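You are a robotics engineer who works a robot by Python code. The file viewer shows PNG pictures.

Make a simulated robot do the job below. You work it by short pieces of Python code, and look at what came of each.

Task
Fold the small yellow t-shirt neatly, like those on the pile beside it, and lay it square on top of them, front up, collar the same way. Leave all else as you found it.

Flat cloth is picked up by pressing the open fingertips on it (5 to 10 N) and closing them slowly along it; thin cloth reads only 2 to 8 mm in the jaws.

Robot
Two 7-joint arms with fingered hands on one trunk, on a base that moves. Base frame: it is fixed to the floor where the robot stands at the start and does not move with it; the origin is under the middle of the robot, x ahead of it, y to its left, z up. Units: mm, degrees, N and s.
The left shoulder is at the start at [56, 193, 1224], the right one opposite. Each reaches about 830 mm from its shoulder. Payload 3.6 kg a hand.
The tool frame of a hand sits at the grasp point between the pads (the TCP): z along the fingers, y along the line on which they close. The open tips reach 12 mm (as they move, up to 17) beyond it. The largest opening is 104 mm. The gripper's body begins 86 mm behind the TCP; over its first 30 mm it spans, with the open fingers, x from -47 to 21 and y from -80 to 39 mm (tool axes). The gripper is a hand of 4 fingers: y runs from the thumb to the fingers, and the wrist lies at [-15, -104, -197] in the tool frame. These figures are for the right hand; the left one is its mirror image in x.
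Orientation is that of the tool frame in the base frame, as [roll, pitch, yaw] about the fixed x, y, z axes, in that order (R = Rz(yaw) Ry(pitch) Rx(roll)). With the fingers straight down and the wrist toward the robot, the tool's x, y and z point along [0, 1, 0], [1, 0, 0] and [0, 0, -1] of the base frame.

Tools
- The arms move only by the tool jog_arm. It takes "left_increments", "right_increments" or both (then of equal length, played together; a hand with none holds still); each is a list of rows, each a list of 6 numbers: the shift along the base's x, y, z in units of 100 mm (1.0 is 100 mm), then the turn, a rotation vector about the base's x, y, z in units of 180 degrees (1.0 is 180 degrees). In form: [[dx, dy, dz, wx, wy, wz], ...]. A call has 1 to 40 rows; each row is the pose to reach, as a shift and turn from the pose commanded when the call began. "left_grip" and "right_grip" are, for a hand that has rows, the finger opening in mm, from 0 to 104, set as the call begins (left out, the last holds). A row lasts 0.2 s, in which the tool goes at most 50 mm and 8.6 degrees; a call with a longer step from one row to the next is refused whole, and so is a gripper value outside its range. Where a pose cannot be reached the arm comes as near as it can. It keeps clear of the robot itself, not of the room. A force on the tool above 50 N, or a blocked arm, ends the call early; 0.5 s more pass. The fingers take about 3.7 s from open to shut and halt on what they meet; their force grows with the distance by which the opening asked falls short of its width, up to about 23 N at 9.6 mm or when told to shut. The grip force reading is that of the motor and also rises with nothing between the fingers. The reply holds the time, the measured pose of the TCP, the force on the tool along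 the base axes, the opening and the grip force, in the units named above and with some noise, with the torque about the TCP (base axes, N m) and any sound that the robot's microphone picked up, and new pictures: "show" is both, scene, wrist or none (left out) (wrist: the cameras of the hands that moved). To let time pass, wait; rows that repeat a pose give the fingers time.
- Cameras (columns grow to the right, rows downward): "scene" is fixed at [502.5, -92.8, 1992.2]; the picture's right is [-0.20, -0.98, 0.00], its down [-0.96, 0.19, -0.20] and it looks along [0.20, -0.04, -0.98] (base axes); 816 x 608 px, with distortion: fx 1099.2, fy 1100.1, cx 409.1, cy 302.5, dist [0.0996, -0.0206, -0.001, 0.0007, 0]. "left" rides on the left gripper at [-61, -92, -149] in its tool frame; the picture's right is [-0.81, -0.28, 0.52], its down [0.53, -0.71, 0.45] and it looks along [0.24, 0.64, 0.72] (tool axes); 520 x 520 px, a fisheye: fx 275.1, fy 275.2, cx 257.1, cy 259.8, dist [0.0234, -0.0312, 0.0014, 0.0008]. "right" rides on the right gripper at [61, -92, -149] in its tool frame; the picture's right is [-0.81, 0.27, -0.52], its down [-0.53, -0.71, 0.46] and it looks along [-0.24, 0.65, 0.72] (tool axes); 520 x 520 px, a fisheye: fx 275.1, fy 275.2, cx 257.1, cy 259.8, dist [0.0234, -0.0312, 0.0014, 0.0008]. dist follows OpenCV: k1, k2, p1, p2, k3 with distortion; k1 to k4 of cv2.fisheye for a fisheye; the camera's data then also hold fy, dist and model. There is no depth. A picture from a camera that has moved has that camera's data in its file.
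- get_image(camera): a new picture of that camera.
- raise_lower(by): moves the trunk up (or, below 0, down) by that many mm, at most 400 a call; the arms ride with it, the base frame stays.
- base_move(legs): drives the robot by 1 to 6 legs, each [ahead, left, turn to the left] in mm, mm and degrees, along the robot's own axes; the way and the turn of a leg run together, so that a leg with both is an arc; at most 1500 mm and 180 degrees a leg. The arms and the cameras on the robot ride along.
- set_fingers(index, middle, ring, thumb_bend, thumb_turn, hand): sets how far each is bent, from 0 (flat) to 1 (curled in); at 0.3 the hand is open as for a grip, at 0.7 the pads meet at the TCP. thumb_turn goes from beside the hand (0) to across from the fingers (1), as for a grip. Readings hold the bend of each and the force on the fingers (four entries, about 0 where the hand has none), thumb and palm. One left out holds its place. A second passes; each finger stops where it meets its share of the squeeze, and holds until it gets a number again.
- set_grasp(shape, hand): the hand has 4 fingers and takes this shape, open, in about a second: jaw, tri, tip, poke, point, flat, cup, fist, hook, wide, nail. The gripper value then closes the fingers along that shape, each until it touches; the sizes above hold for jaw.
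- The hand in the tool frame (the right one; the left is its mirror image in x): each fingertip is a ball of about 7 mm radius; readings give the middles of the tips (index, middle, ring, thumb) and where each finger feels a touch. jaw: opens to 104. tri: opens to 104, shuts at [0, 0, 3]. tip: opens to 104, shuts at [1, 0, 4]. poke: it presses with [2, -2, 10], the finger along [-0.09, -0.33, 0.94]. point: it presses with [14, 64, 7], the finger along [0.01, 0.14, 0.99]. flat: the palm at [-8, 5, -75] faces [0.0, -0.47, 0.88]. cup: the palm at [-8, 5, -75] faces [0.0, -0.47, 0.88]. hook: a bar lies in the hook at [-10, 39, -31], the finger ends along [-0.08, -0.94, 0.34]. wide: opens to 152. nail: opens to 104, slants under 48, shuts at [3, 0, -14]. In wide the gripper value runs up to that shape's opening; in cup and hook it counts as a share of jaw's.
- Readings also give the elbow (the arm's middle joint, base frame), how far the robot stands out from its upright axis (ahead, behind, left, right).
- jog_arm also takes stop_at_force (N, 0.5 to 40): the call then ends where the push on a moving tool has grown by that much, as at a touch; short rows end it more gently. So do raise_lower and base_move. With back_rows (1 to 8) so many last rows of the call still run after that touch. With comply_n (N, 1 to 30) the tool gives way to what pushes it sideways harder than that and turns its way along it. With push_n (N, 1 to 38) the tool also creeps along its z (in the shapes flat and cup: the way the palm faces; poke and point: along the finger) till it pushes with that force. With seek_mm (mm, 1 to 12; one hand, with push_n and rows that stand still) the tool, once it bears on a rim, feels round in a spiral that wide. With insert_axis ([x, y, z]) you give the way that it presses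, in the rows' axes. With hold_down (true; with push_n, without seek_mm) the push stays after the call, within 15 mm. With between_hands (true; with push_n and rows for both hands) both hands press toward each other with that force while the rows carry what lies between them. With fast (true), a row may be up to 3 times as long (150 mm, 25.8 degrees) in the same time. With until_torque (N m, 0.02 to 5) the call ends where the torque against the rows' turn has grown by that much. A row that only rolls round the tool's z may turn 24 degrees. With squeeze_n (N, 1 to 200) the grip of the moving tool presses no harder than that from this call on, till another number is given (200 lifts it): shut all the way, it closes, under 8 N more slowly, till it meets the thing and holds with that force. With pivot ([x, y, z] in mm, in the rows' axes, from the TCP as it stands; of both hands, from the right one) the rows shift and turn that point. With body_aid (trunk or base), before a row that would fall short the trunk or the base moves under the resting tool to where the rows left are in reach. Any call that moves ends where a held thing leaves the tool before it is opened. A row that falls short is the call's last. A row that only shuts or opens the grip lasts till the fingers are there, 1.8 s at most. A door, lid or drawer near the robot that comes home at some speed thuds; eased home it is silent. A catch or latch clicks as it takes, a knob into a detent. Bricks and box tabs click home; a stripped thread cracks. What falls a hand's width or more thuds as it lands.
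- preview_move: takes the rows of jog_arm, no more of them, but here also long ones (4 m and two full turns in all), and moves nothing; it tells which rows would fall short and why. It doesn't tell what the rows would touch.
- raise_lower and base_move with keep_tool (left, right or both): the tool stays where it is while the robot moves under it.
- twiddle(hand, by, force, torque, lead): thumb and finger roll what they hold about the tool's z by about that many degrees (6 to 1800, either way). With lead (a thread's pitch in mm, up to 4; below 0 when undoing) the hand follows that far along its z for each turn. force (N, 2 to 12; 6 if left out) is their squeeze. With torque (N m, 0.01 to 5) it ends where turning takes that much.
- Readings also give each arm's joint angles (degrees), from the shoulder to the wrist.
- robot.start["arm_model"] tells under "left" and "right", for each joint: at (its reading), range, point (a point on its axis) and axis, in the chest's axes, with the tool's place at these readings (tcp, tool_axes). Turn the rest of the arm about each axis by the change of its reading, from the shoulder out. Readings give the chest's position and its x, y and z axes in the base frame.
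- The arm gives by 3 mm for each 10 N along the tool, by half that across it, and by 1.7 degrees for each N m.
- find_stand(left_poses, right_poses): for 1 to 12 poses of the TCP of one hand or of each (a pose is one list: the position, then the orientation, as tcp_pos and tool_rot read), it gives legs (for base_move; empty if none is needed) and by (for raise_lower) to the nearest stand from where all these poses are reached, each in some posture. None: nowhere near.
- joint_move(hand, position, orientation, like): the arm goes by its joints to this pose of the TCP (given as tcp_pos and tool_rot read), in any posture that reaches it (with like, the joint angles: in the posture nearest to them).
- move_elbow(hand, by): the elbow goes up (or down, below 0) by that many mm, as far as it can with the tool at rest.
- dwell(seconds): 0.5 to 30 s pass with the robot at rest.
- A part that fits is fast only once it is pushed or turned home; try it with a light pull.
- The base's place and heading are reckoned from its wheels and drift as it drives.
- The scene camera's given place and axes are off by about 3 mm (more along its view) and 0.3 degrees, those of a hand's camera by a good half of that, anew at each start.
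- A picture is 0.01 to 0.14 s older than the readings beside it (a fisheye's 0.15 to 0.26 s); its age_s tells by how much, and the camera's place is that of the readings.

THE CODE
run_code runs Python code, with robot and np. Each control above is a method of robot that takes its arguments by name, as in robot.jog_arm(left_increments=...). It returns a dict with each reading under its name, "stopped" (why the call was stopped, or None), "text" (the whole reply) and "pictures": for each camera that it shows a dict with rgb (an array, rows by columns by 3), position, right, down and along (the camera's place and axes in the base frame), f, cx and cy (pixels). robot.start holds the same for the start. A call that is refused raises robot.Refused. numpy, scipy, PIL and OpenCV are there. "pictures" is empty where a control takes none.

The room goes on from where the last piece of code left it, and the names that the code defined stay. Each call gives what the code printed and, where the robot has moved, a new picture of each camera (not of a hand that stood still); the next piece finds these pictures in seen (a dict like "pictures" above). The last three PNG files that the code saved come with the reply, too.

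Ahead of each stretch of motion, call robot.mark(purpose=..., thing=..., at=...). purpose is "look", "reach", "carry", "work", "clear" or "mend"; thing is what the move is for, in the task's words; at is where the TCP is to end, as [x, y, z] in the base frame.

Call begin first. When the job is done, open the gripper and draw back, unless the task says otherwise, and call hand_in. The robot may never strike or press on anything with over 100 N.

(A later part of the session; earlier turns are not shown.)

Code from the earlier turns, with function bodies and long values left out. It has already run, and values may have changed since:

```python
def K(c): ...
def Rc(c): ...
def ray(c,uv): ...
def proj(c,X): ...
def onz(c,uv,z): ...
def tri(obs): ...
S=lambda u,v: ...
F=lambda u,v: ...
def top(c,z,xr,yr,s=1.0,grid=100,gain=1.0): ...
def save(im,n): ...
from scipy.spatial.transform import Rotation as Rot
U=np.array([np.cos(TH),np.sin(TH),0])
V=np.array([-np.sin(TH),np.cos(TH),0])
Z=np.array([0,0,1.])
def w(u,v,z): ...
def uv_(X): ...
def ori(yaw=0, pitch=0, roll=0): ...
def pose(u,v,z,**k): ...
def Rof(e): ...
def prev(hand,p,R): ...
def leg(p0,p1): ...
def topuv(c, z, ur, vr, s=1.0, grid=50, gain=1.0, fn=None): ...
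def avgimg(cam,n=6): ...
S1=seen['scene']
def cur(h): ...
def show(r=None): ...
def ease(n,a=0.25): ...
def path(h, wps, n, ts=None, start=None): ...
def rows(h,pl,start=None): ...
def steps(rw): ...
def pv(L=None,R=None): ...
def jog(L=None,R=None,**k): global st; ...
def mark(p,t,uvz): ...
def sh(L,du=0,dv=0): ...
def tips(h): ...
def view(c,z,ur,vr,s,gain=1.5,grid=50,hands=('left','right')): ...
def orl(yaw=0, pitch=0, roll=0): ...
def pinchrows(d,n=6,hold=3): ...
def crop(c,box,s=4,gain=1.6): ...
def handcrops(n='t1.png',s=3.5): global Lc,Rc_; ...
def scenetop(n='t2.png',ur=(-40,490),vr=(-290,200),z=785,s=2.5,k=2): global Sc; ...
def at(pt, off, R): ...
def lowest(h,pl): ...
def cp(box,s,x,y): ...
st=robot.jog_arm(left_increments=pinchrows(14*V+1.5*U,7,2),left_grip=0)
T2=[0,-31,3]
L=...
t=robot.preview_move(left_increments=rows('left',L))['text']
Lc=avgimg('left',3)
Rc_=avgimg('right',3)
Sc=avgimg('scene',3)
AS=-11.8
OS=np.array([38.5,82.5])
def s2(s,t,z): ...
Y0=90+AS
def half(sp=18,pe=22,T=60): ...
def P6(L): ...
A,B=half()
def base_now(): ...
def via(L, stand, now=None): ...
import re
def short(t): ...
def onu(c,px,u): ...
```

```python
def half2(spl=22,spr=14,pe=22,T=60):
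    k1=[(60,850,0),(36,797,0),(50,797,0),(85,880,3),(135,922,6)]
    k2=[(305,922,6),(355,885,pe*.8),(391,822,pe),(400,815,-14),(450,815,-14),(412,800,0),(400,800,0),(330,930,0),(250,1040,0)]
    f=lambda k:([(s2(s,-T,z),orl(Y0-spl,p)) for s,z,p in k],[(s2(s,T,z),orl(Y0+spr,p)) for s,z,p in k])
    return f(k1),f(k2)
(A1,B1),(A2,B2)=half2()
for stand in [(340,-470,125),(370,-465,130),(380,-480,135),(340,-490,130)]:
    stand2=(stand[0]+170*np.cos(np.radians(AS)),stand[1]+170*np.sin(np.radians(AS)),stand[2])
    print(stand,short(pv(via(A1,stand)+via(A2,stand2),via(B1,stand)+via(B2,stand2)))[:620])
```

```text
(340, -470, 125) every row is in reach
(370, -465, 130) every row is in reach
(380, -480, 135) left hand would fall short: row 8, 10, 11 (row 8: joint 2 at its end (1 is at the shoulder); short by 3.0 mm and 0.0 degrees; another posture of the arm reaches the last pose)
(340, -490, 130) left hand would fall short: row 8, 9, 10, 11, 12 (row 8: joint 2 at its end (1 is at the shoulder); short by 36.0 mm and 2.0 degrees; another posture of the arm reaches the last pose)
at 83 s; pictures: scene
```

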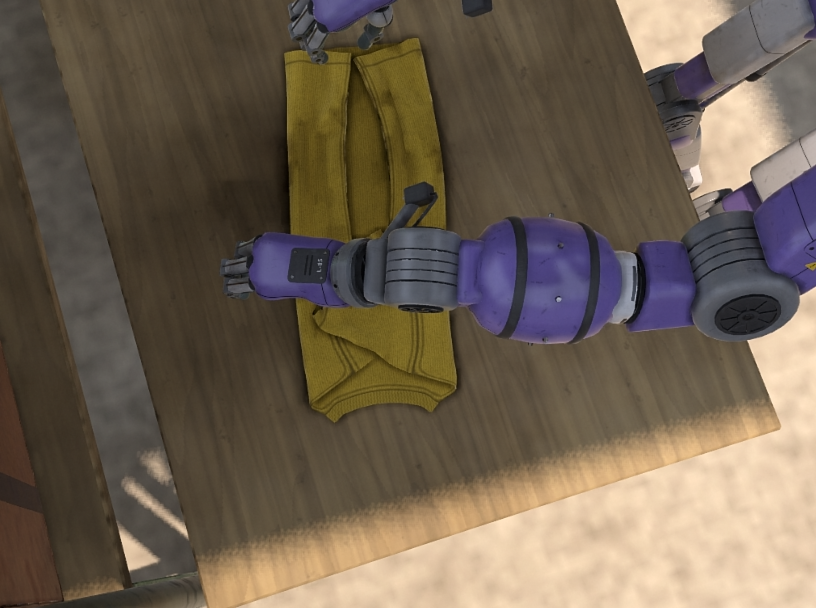

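```python
def goto(stand,**k):
    global st
    g=w(stand[0],stand[1],0)
    st=robot.base_move(legs=[leg(st['robot x, y, heading'],[g[0],g[1],stand[2]+6.2])],**k)
    print('base',np.round(base_now(),1),st['stopped']); return st
mark('reach','yellow t-shirt, both shoulders',s2(36,-60,797))
goto((365,-467,128)); show()
b=base_now(); stand2=(b[0]+175*np.cos(np.radians(AS)),b[1]+175*np.sin(np.radians(AS)),b[2])
print(short(pv(A1+via(A2,stand2),B1+via(B2,stand2))))
scenetop(ur=(0,500),vr=(-120,200),z=788,s=2.8)
```

```text
base [ 360.5 -468.1  128.2] None
t 85.3 stopped None
left uvz [-122.7   13.1  866.9] F [-0.2, -0.2, -0.3] w 46.0 gf 0.0 ff [0.0, 0.1, 0.0, 0.1, 0.1, 0.0] 
   tips [[-5.8, 30.8, 4.4], [10.9, 30.0, 4.2], [26.7, 30.6, -0.4], [-0.2, -30.8, 2.8]] 
   q [61.6, 13.3, -27.3, 69.3, 32.2, -47.2, -6.0] elb [ 1.000e+00 -4.100e+02  1.002e+03]
right uvz [138.3  40.7 866.6] F [0.3, -0.3, 0.0] w 34.4 gf 0.1 ff [0.0, 0.1, 0.1, 0.0, 0.0, 0.0] 
   tips [[5.5, 24.3, 3.7], [-10.6, 23.7, 4.4], [-27.9, 24.2, -0.4], [0.0, -25.0, 2.8]] 
   q [49.5, 32.8, -41.3, 109.2, 10.7, -73.0, 47.0] elb [514. -98. 990.]
every row is in reach
at 85 s; pictures: scene, right, left, t2.png
```

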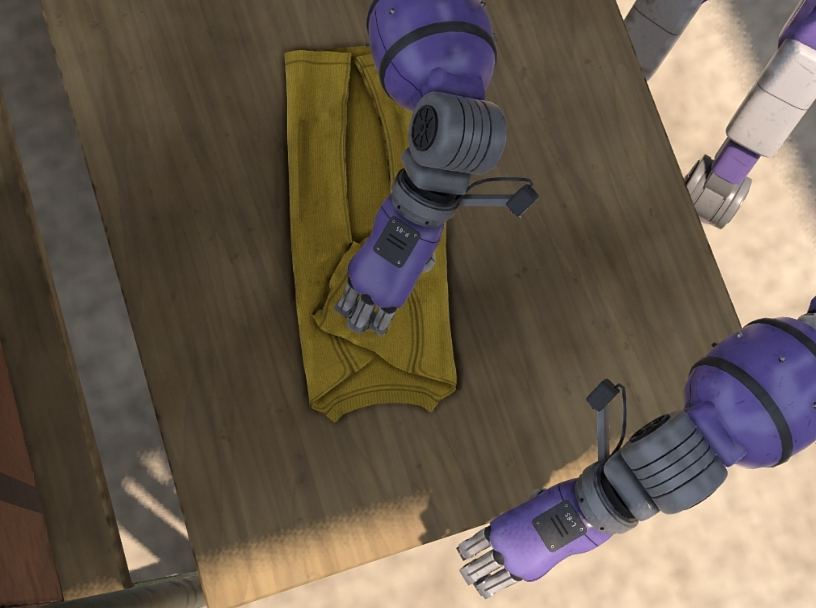

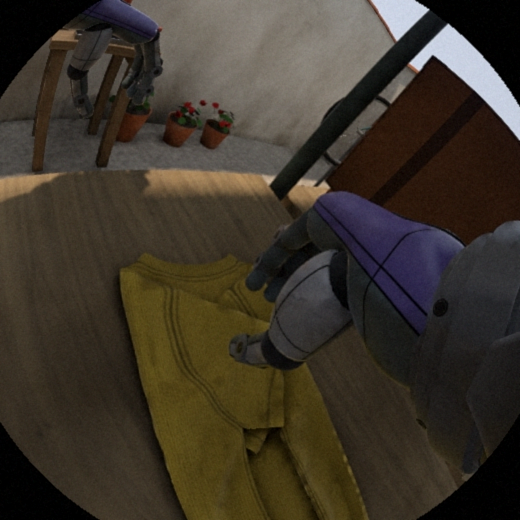

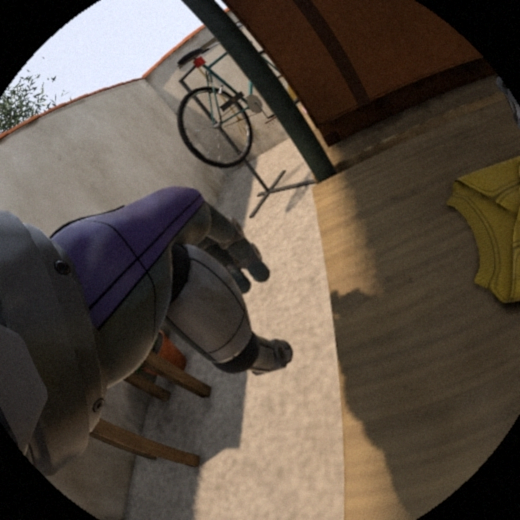

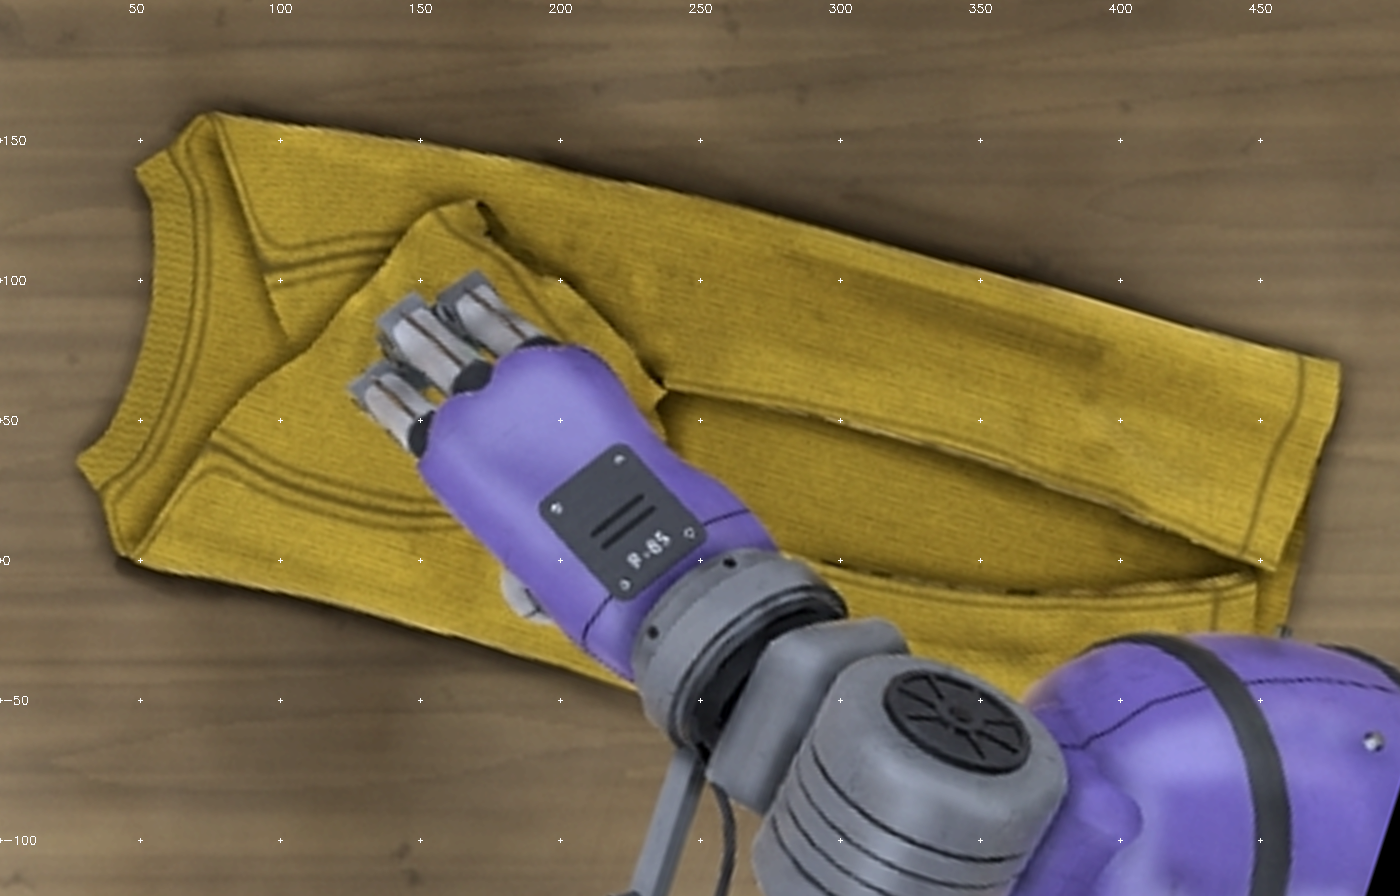

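```python
YL,YR=Y0-22,Y0+17
L=path('left',[(s2(15,-70,850),orl(YL-6,3)),(s2(39,-60,810),orl(YL,0))],13)
R=path('right',[(s2(48,52,852),orl(YR-8,1)),(s2(38,61,810),orl(YR,0))],13)
print(steps(rows('left',L)),steps(rows('right',R)))
t=robot.preview_move(left_increments=rows('left',L),right_increments=rows('right',R))['text']; print(t[:300]); assert t.startswith('every')
jog(L,R,left_grip=32,right_grip=32); show()
Lc=avgimg('left',2); Rc_=avgimg('right',2)
save(np.hstack([view(Lc,786,(0,190),(-30,180),4,gain=1.9,grid=20),view(Rc_,786,(0,190),(-30,180),4,gain=1.9,grid=20)]),'t1.png')
print(tips('left').round(1),tips('right').round(1))
```

```text
(np.float64(21.3), np.float64(4.5)) (np.float64(17.2), np.float64(6.0))
every row is in reach
left fingertips at the last pose, as now bent (base frame): [[639.0, -138.0, 806.0], [631.0, -153.0, 806.0], [623.0, -167.0, 810.0], [691.0, -171.0, 807.0]]
right fingertips at the last pose, as now bent (base frame): [[652.0, -47.0, 806.0], [648.0, -31.0, 806.0], [645.0, -14.0
t 88.3 stopped None
left uvz [ 64.1  16.7 809.8] F [-0.3, -0.1, 0.0] w 31.7 gf 0.0 ff [0.0, 0.1, 0.0, 0.0, 0.0, 0.1] 
   tips [[-6.0, 23.2, 3.9], [10.2, 22.9, 3.6], [27.0, 24.1, 0.2], [0.3, -23.5, 2.6]] 
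   q [65.9, -4.5, -58.2, 66.0, -1.7, -82.8, 72.8] elb [  79. -337. 1009.]
right uvz [ 88.  134.3 809.6] F [0.0, -0.1, 0.3] w 31.7 gf 0.0 ff [0.0, 0.1, 0.1, 0.0, 0.0, 0.0] 
   tips [[5.3, 23.4, 4.6], [-11.5, 23.1, 4.4], [-27.9, 24.2, -0.4], [-0.5, -24.1, 3.1]] 
   q [79.0, 18.6, -46.7, 36.2, 79.7, -58.4, -60.1] elb [ 381.  -48. 1073.]
  > left joints allow a turn about the tool's z of: [110.0, -40.0]
  > right joints allow a turn about the tool's z of: [50.0, 0.0]
[[ 48.2  34.6 805.9]
 [ 39.4  21.  806.2]
 [ 29.    7.7 809.6]
 [ 83.4   3.3 807.2]] [[ 65.2 126.9 805.1]
 [ 64.  143.6 805.2]
 [ 61.4 159.9 810. ]
 [112.  136.9 806.4]]
at 88 s; pictures: scene, right, left, t1.png
```

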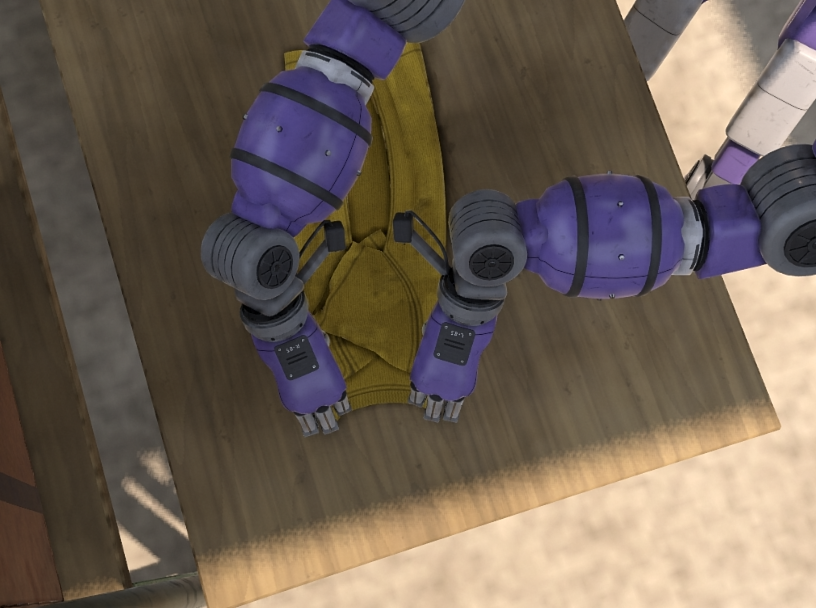

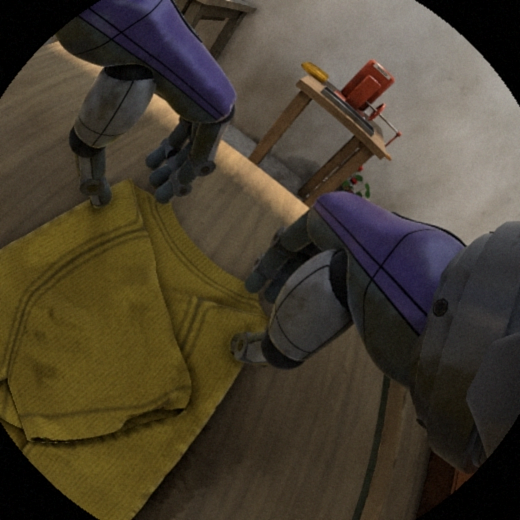

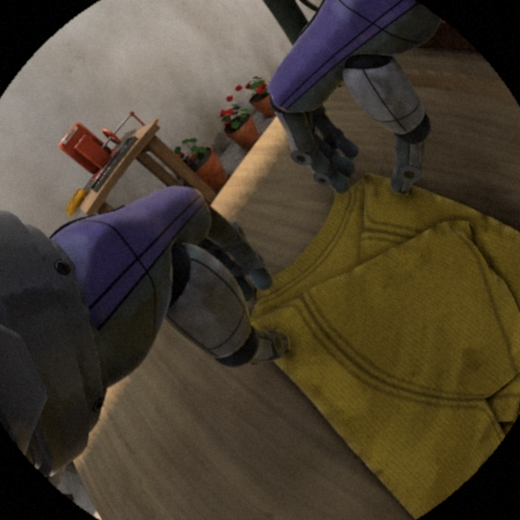

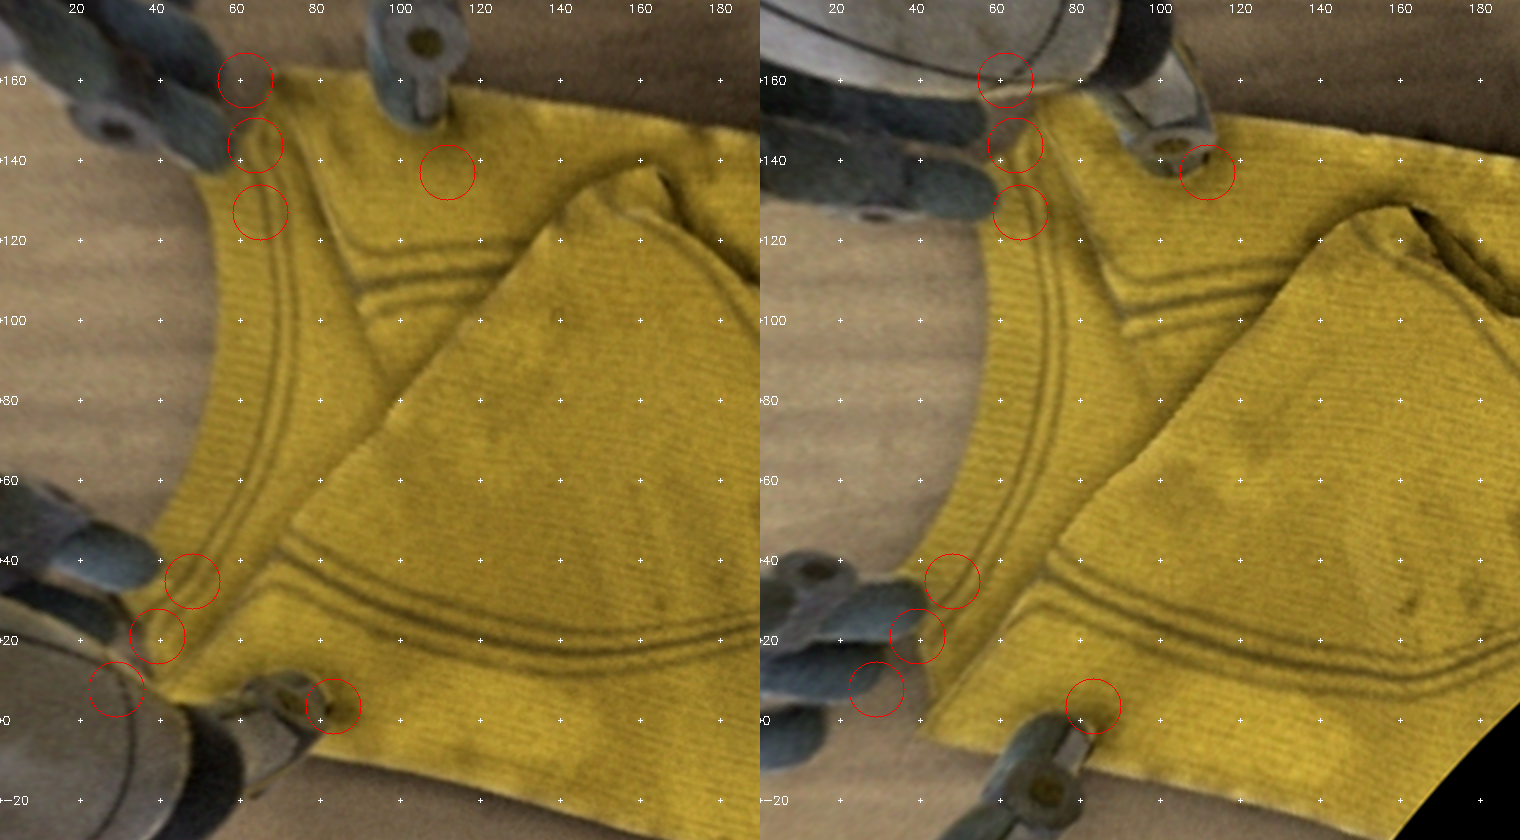

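```python
SA=np.cos(np.radians(AS))*U+np.sin(np.radians(AS))*V; ST=np.cross(Z,SA)
L=path('left',[(s2(38,-59,797),orl(YL,0))],4); R=path('right',[(s2(38,61,797),orl(YR,0))],4)
jog(L,R,stop_at_force=6); show()
z6=[[0]*6]*4
st=robot.jog_arm(left_increments=z6,right_increments=z6,push_n=7); show()
st=robot.jog_arm(left_increments=pinchrows(13*SA+3*ST,5,3),right_increments=pinchrows(13*SA-2*ST,5,3),left_grip=0,right_grip=0,push_n=7); show()
handcrops()
```

```text
t 89.5 stopped None
left uvz [ 64.2  16.4 797.2] F [-0.3, 0.5, 0.3] w 31.7 gf 0.2 ff [0.1, 0.0, 0.0, 0.0, 0.0, 0.1] 
   tips [[-6.0, 23.2, 3.9], [10.2, 22.9, 3.6], [27.0, 24.1, 0.2], [0.3, -23.5, 2.6]] 
   q [69.1, -2.8, -65.9, 63.8, 4.2, -80.5, 78.3] elb [  68. -332. 1020.]
right uvz [ 88.4 134.6 797.6] F [0.1, -0.1, 0.1] w 31.7 gf 0.2 ff [0.0, 0.0, 0.0, 0.0, 0.0, 0.1] 
   tips [[5.3, 23.4, 4.6], [-11.5, 23.1, 4.4], [-27.9, 24.2, -0.4], [-0.5, -24.1, 3.1]] 
   q [79.0, 17.2, -46.6, 32.7, 79.9, -56.9, -62.7] elb [ 375.  -52. 1073.]
  > left joints allow a turn about the tool's z of: [110.0, -30.0]
  > right joints allow a turn about the tool's z of: [50.0, 0.0]
t 90.8 stopped None
left uvz [ 64.4  16.6 794.5] F [-0.2, 0.2, 6.6] w 33.2 gf 0.0 ff [0.1, 0.0, 0.0, 0.0, 0.1, 0.1] 
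   tips [[-6.0, 23.2, 3.9], [10.2, 22.9, 3.6], [27.0, 24.1, 0.2], [0.3, -23.5, 2.6]] 
   q [69.0, -3.1, -65.7, 62.8, 4.2, -79.7, 78.3] elb [  69. -332. 1020.]
right uvz [ 87.7 134.8 793.7] F [1.3, 0.0, 7.4] w 34.2 gf 5.3 ff [0.0, 0.1, 0.1, 0.1, 0.0, 0.1] 
   tips [[5.6, 22.6, 3.9], [-11.5, 23.1, 4.4], [-27.9, 24.2, -0.4], [-0.5, -24.1, 3.1]] 
   q [79.7, 15.7, -46.2, 29.3, 80.2, -56.5, -64.8] elb [ 366.  -54. 1075.]
  > left joints allow a turn about the tool's z of: [110.0, -30.0]
  > right joints allow a turn about the tool's z of: [50.0, 0.0]
t 92.9 stopped None
left uvz [ 77.2  16.5 795.1] F [-1.2, 0.5, 4.6] w 0.0 gf 23.6 ff [0.0, 0.0, 0.0, 0.0, 0.0, 0.1] 
   tips [[-6.5, 2.7, 4.4], [12.9, 3.5, 4.2], [27.6, 0.4, 1.2], [2.5, -9.6, 3.0]] 
   q [68.5, -4.1, -66.2, 63.3, 3.2, -81.0, 79.1] elb [  75. -331. 1018.]
right uvz [ 98.4 129.8 792.4] F [-0.3, -2.2, 8.6] w 8.6 gf 23.1 ff [0.0, 0.0, 0.0, 0.0, 0.0, 0.0] 
   tips [[3.8, 12.9, 4.3], [-10.9, 12.4, 4.3], [-27.8, 7.5, 0.0], [1.9, -2.7, -0.2]] 
   q [76.2, 19.7, -46.2, 38.1, 79.5, -56.7, -60.9] elb [ 392.  -52. 1062.]
  > left joints allow a turn about the tool's z of: [110.0, -30.0]
  > right joints allow a turn about the tool's z of: [50.0, 0.0]
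at 93 s; pictures: scene, right, left, t1.png
```

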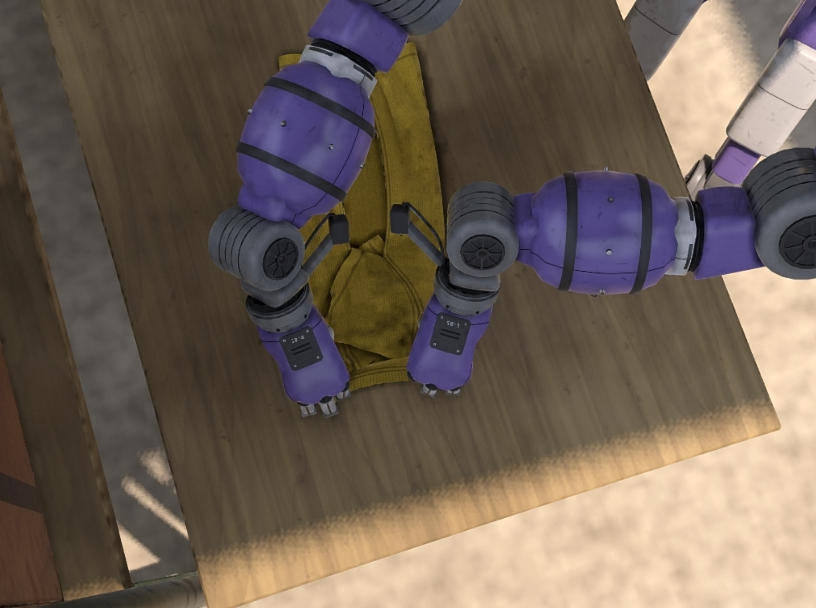

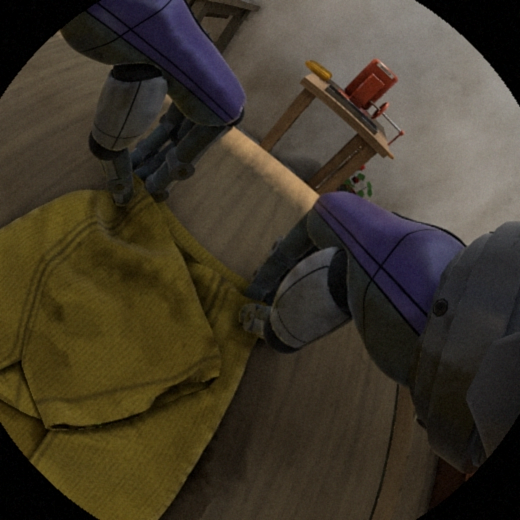

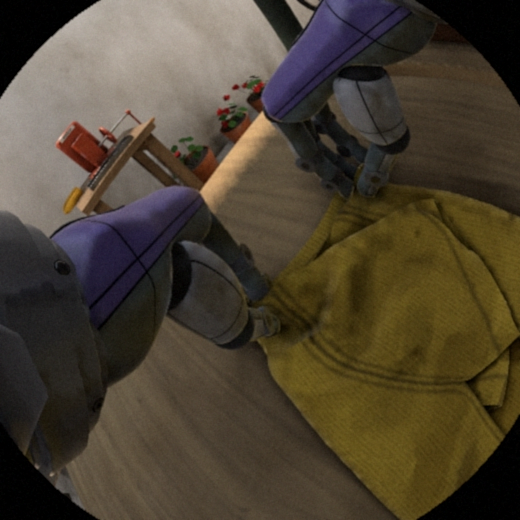

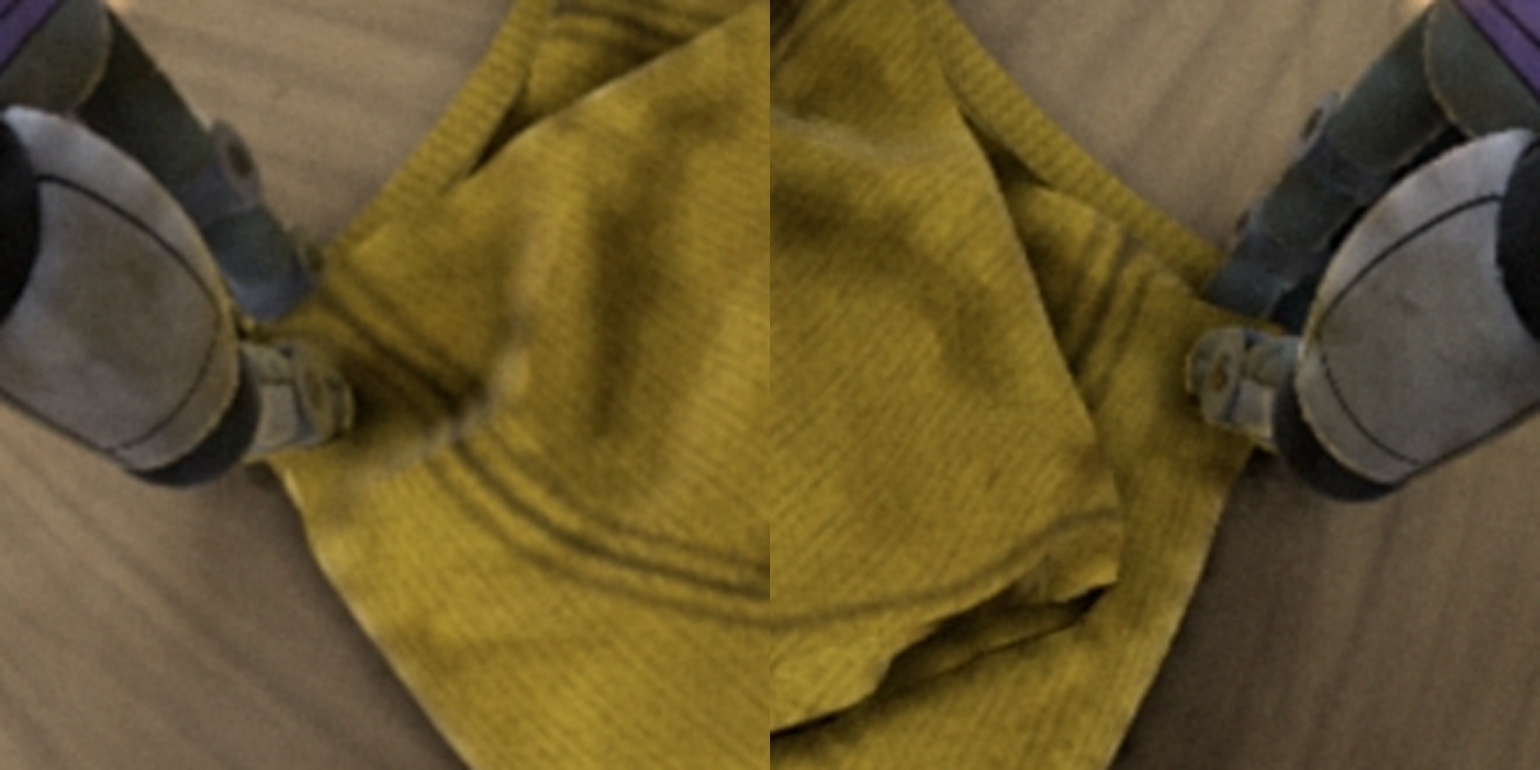

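```python
def st_(X):
    p=uv_(X); a=np.radians(AS); d=p[...,:2]-OS
    return np.stack([d[...,0]*np.cos(a)+d[...,1]*np.sin(a),-d[...,0]*np.sin(a)+d[...,1]*np.cos(a),p[...,2]],-1)
print(st_(cur('left')[0]).round(1),st_(cur('right')[0]).round(1))
mark('work','yellow t-shirt, fold the collar half over the hem half',s2(391,-57,822))
L=path('left',[(s2(58,-57,830),orl(YL,1)),(s2(90,-57,882),orl(YL,4)),(s2(135,-57,922),orl(YL,7))],10)
R=path('right',[(s2(58,59,830),orl(YR,1)),(s2(90,59,882),orl(YR,4)),(s2(135,59,922),orl(YR,7))],10)
print(steps(rows('left',L)),steps(rows('right',R)))
t=robot.preview_move(left_increments=rows('left',L),right_increments=rows('right',R))['text']; print(t[:100]); assert t.startswith('every')
jog(L,R); show(); handcrops()
```

```text
[ 51.4 -56.7 795.1] [ 49.   58.6 792.4]
(np.float64(19.3), np.float64(0.9)) (np.float64(19.5), np.float64(1.0))
every row is in reach
left fingertips at the last pose, as now bent (base frame): [[759.0, -156.0, 9
t 95.5 stopped None
left uvz [ 1.589e+02 -8.000e-01  9.193e+02] F [0.3, 0.6, -0.6] w 0.0 gf 22.9 ff [0.0, 0.0, 0.1, 0.0, 0.0, 0.1] 
   tips [[-7.2, 3.1, 3.8], [6.5, 4.1, 4.8], [26.8, -0.1, 1.5], [0.4, -9.8, 3.3]] 
   q [89.6, -5.1, -88.0, 85.5, 24.0, -104.0, 101.9] elb [  48. -284. 1104.]
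right uvz [184.9 113.  917.8] F [0.0, -0.2, -0.1] w 6.9 gf 23.1 ff [0.1, 0.1, 0.0, 0.0, 0.0, 0.1] 
   tips [[6.5, 11.7, 4.0], [-11.7, 10.6, 3.4], [-28.1, 5.0, -0.5], [2.2, -2.4, 0.5]] 
   q [66.9, 46.1, -39.0, 82.3, 85.3, -64.3, -41.3] elb [ 539.  -34. 1075.]
  > left joints allow a turn about the tool's z of: [170.0, -50.0]
  > right joints allow a turn about the tool's z of: [60.0, -70.0]
at 96 s; pictures: scene, right, left, t1.png
```

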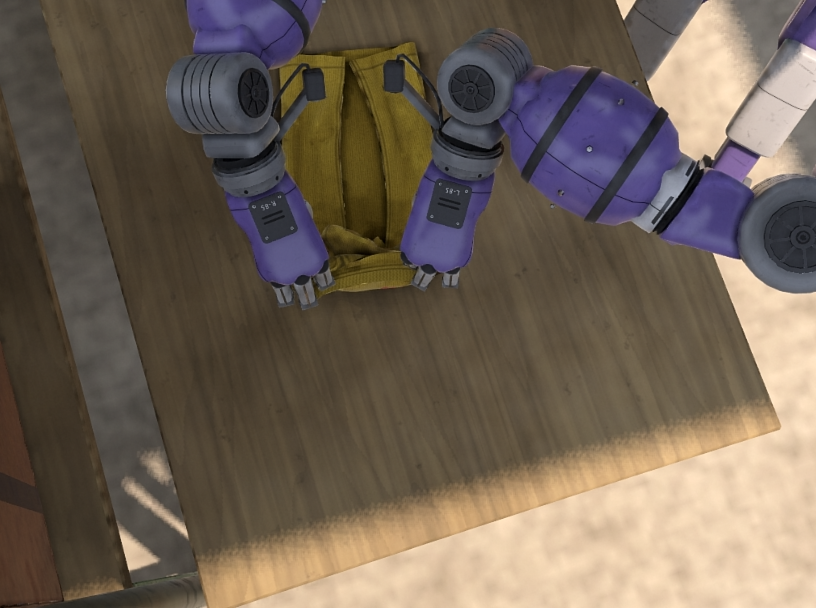

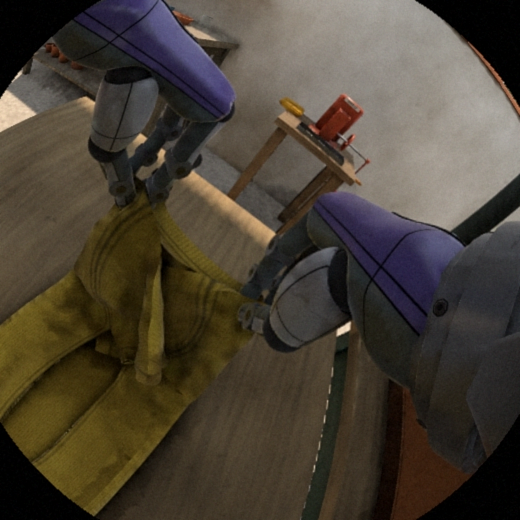

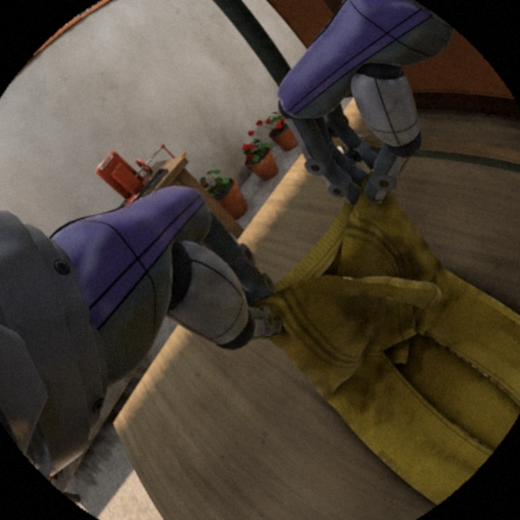

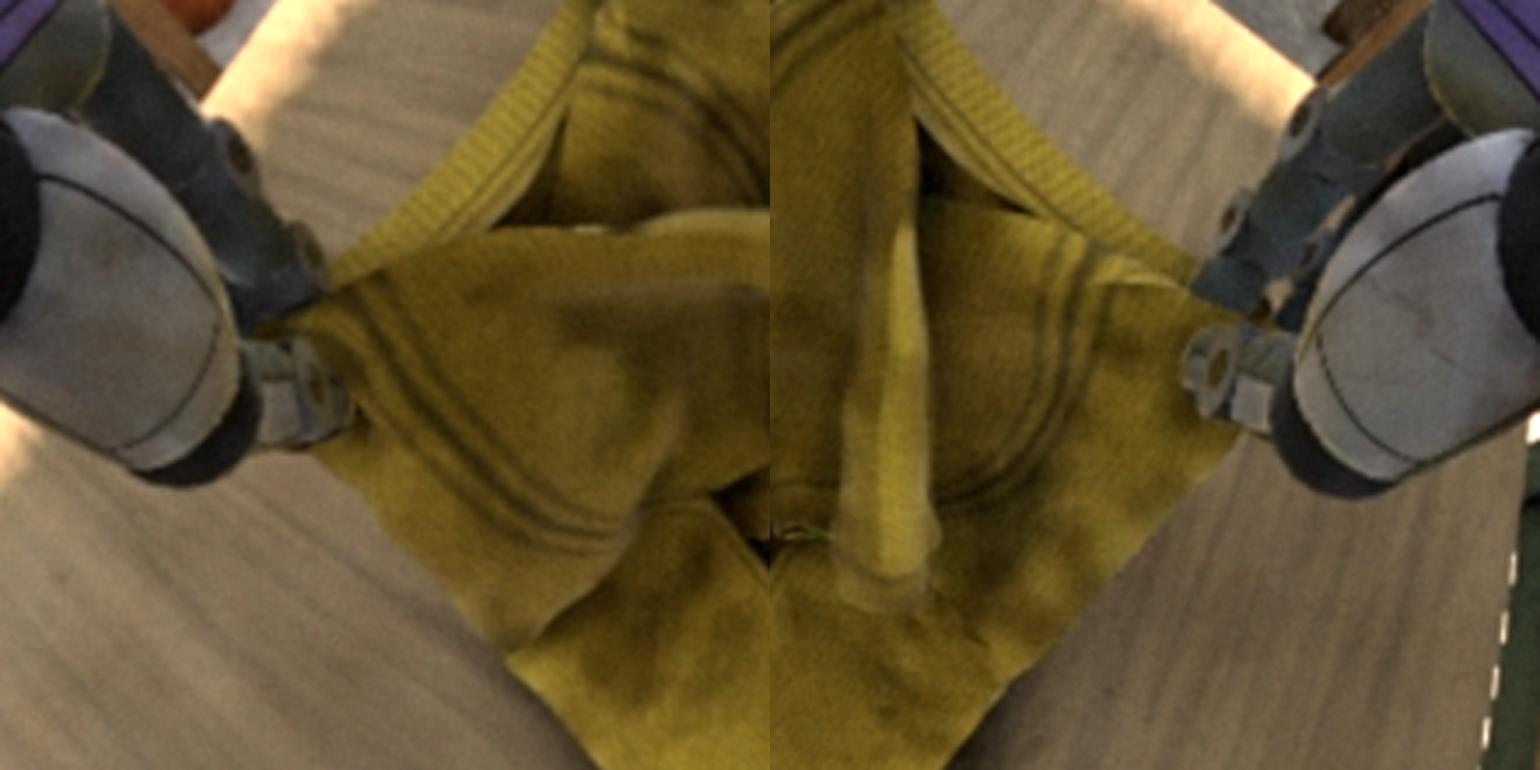

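```python
def part2(dt=3):
    k=[(310,919,7),(355,885,15),(391,822,22),(395,815,-14),(450,815,-14),(412,800,0),(400,800,0),(330,930,0),(250,1040,0)]
    return [(s2(s,-57+dt,z),orl(YL,p)) for s,z,p in k],[(s2(s,59+dt,z),orl(YR,p)) for s,z,p in k]
A2,B2=part2(); b=base_now()
for D in (175,190):
    stand2=(b[0]+D*np.cos(np.radians(AS)),b[1]+D*np.sin(np.radians(AS)),b[2])
    print(D,short(pv(via(A2,stand2),via(B2,stand2))))
Sc=avgimg('scene',2); save(topuv(Sc,788,(150,500),(-120,200),3,gain=1.5),'t3.png')
```

```text
175 every row is in reach
190 every row is in reach
at 99 s; pictures: scene, t3.png
```

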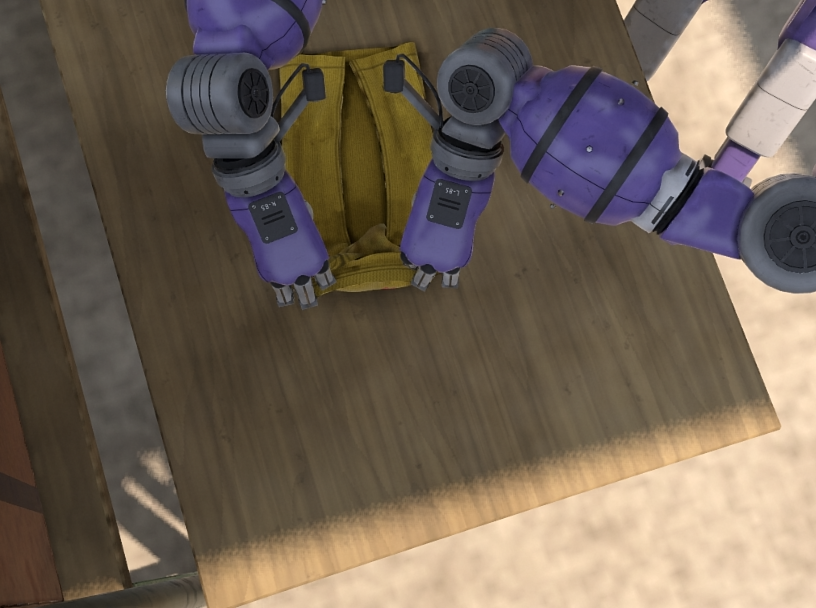

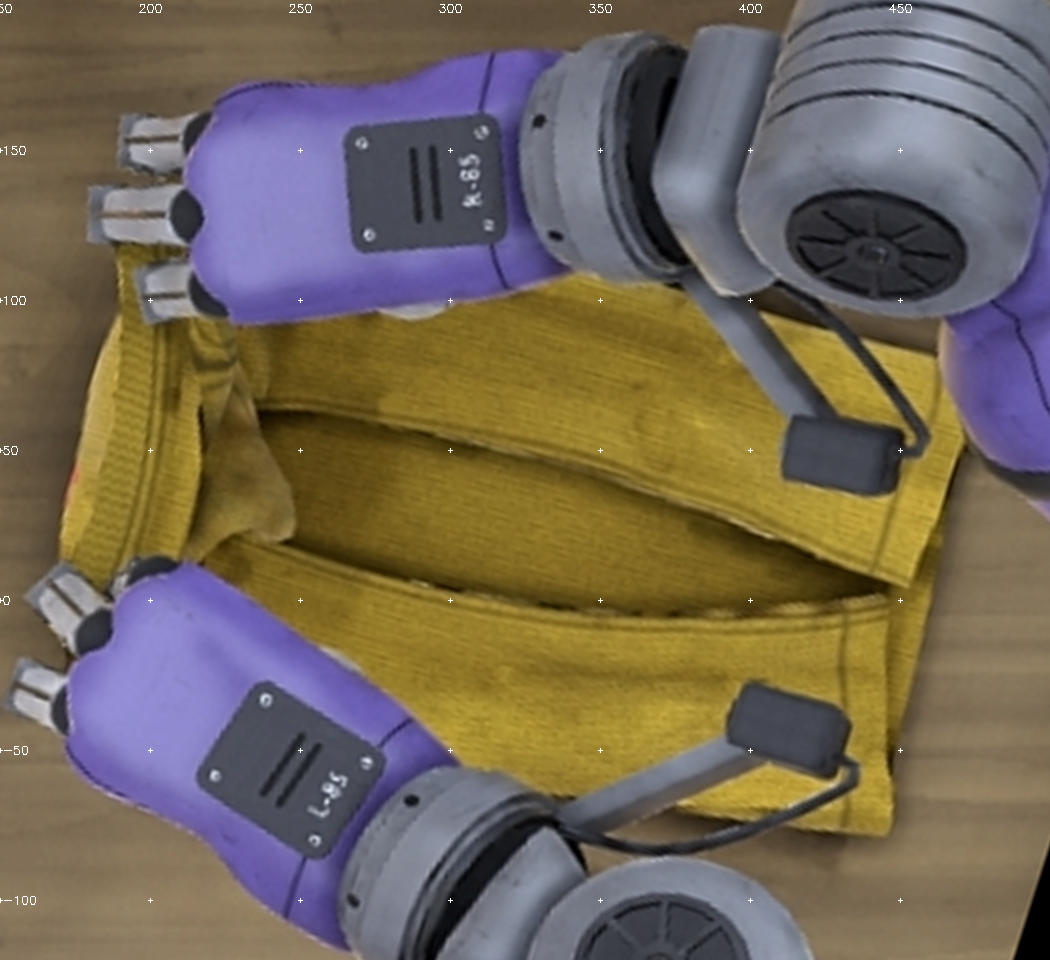

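```python
Lc=avgimg('left',4); Rc_=avgimg('right',4)
save(np.hstack([crop(Lc,(260,190,500,450),3.2,2.2),crop(Rc_,(30,180,270,440),3.2,2.2)]),'t1.png')
```

```text
at 101 s; pictures: t1.png
```

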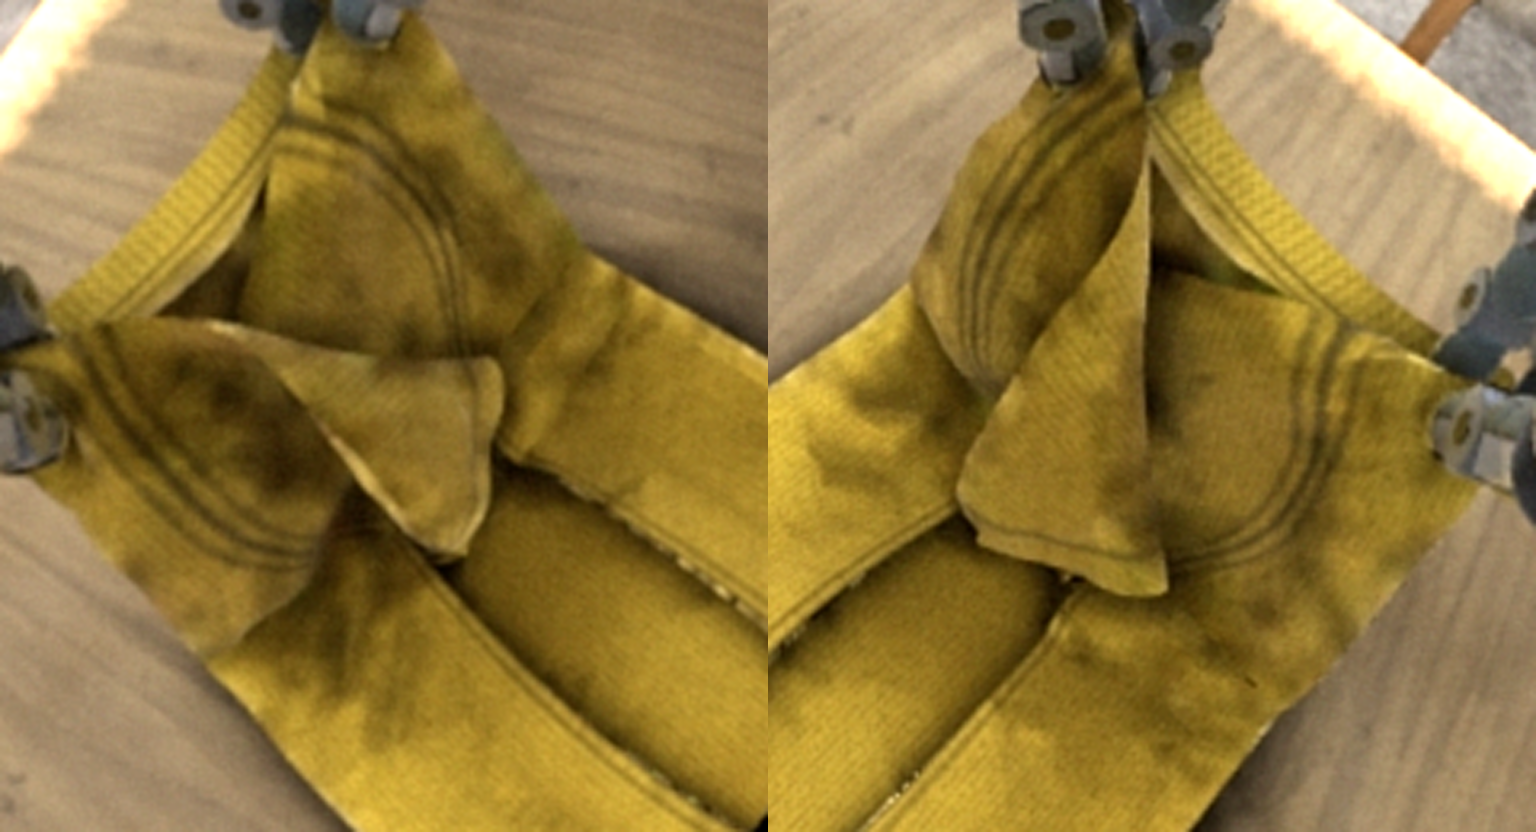

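```python
b=base_now(); D=178
goto((b[0]+D*np.cos(np.radians(AS))+3*ST@U,b[1]+D*np.sin(np.radians(AS))+3*ST@V,b[2]))
print(st_(cur('left')[0]).round(1),st_(cur('right')[0]).round(1))
L=path('left',[(s2(352,-53,885),orl(YL,15)),(s2(378,-52,840),orl(YL,22))],9)
R=path('right',[(s2(352,63,885),orl(YR,15)),(s2(378,64,840),orl(YR,22))],9)
print(steps(rows('left',L)),steps(rows('right',R)))
t=robot.preview_move(left_increments=rows('left',L),right_increments=rows('right',R))['text']; print(t[:100]); assert t.startswith('every')
jog(L,R); show()
def ws(s,t,z): return w(OS[0],OS[1],0)+s*SA+t*ST+z*Z
Sc=avgimg('scene',2); save(topuv(Sc,798,(150,480),(-130,130),3.5,gain=1.5,fn=ws),'t3.png')
handcrops()
```

```text
base [ 541.9 -503.2  128.2] None
[312.5 -53.6 919.1] [314.7  62.9 917. ]
(np.float64(14.4), np.float64(2.2)) (np.float64(14.3), np.float64(2.4))
every row is in reach
left fingertips at the last pose, as now bent (base frame): [[1002.0, -174.0, 
t 105.8 stopped None
left uvz [399.2 -46.  840.6] F [-0.3, 0.1, -0.2] w 0.0 gf 22.9 ff [0.0, 0.1, 0.0, 0.1, 0.1, 0.1] 
   tips [[-7.2, 3.1, 3.8], [6.5, 4.1, 4.8], [26.8, -0.1, 1.5], [0.4, -9.8, 3.3]] 
   q [69.3, -16.1, -94.4, 72.9, -8.9, -105.2, 104.2] elb [ 313. -339. 1023.]
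right uvz [422.7  67.4 840.3] F [0.3, -0.2, 0.0] w 5.0 gf 23.0 ff [0.1, 0.1, 0.0, 0.1, 0.0, 0.0] 
   tips [[10.2, 10.9, 3.4], [-11.9, 9.4, 3.9], [-28.0, 3.8, 0.0], [4.0, -3.3, 0.6]] 
   q [42.7, 48.8, -24.3, 78.4, 107.5, -53.4, -72.7] elb [ 775. -120. 1032.]
  > left joints allow a turn about the tool's z of: [120.0, -10.0]
  > right joints allow a turn about the tool's z of: [30.0, -120.0]
at 107 s; pictures: scene, right, left, t3.png, t1.png
```

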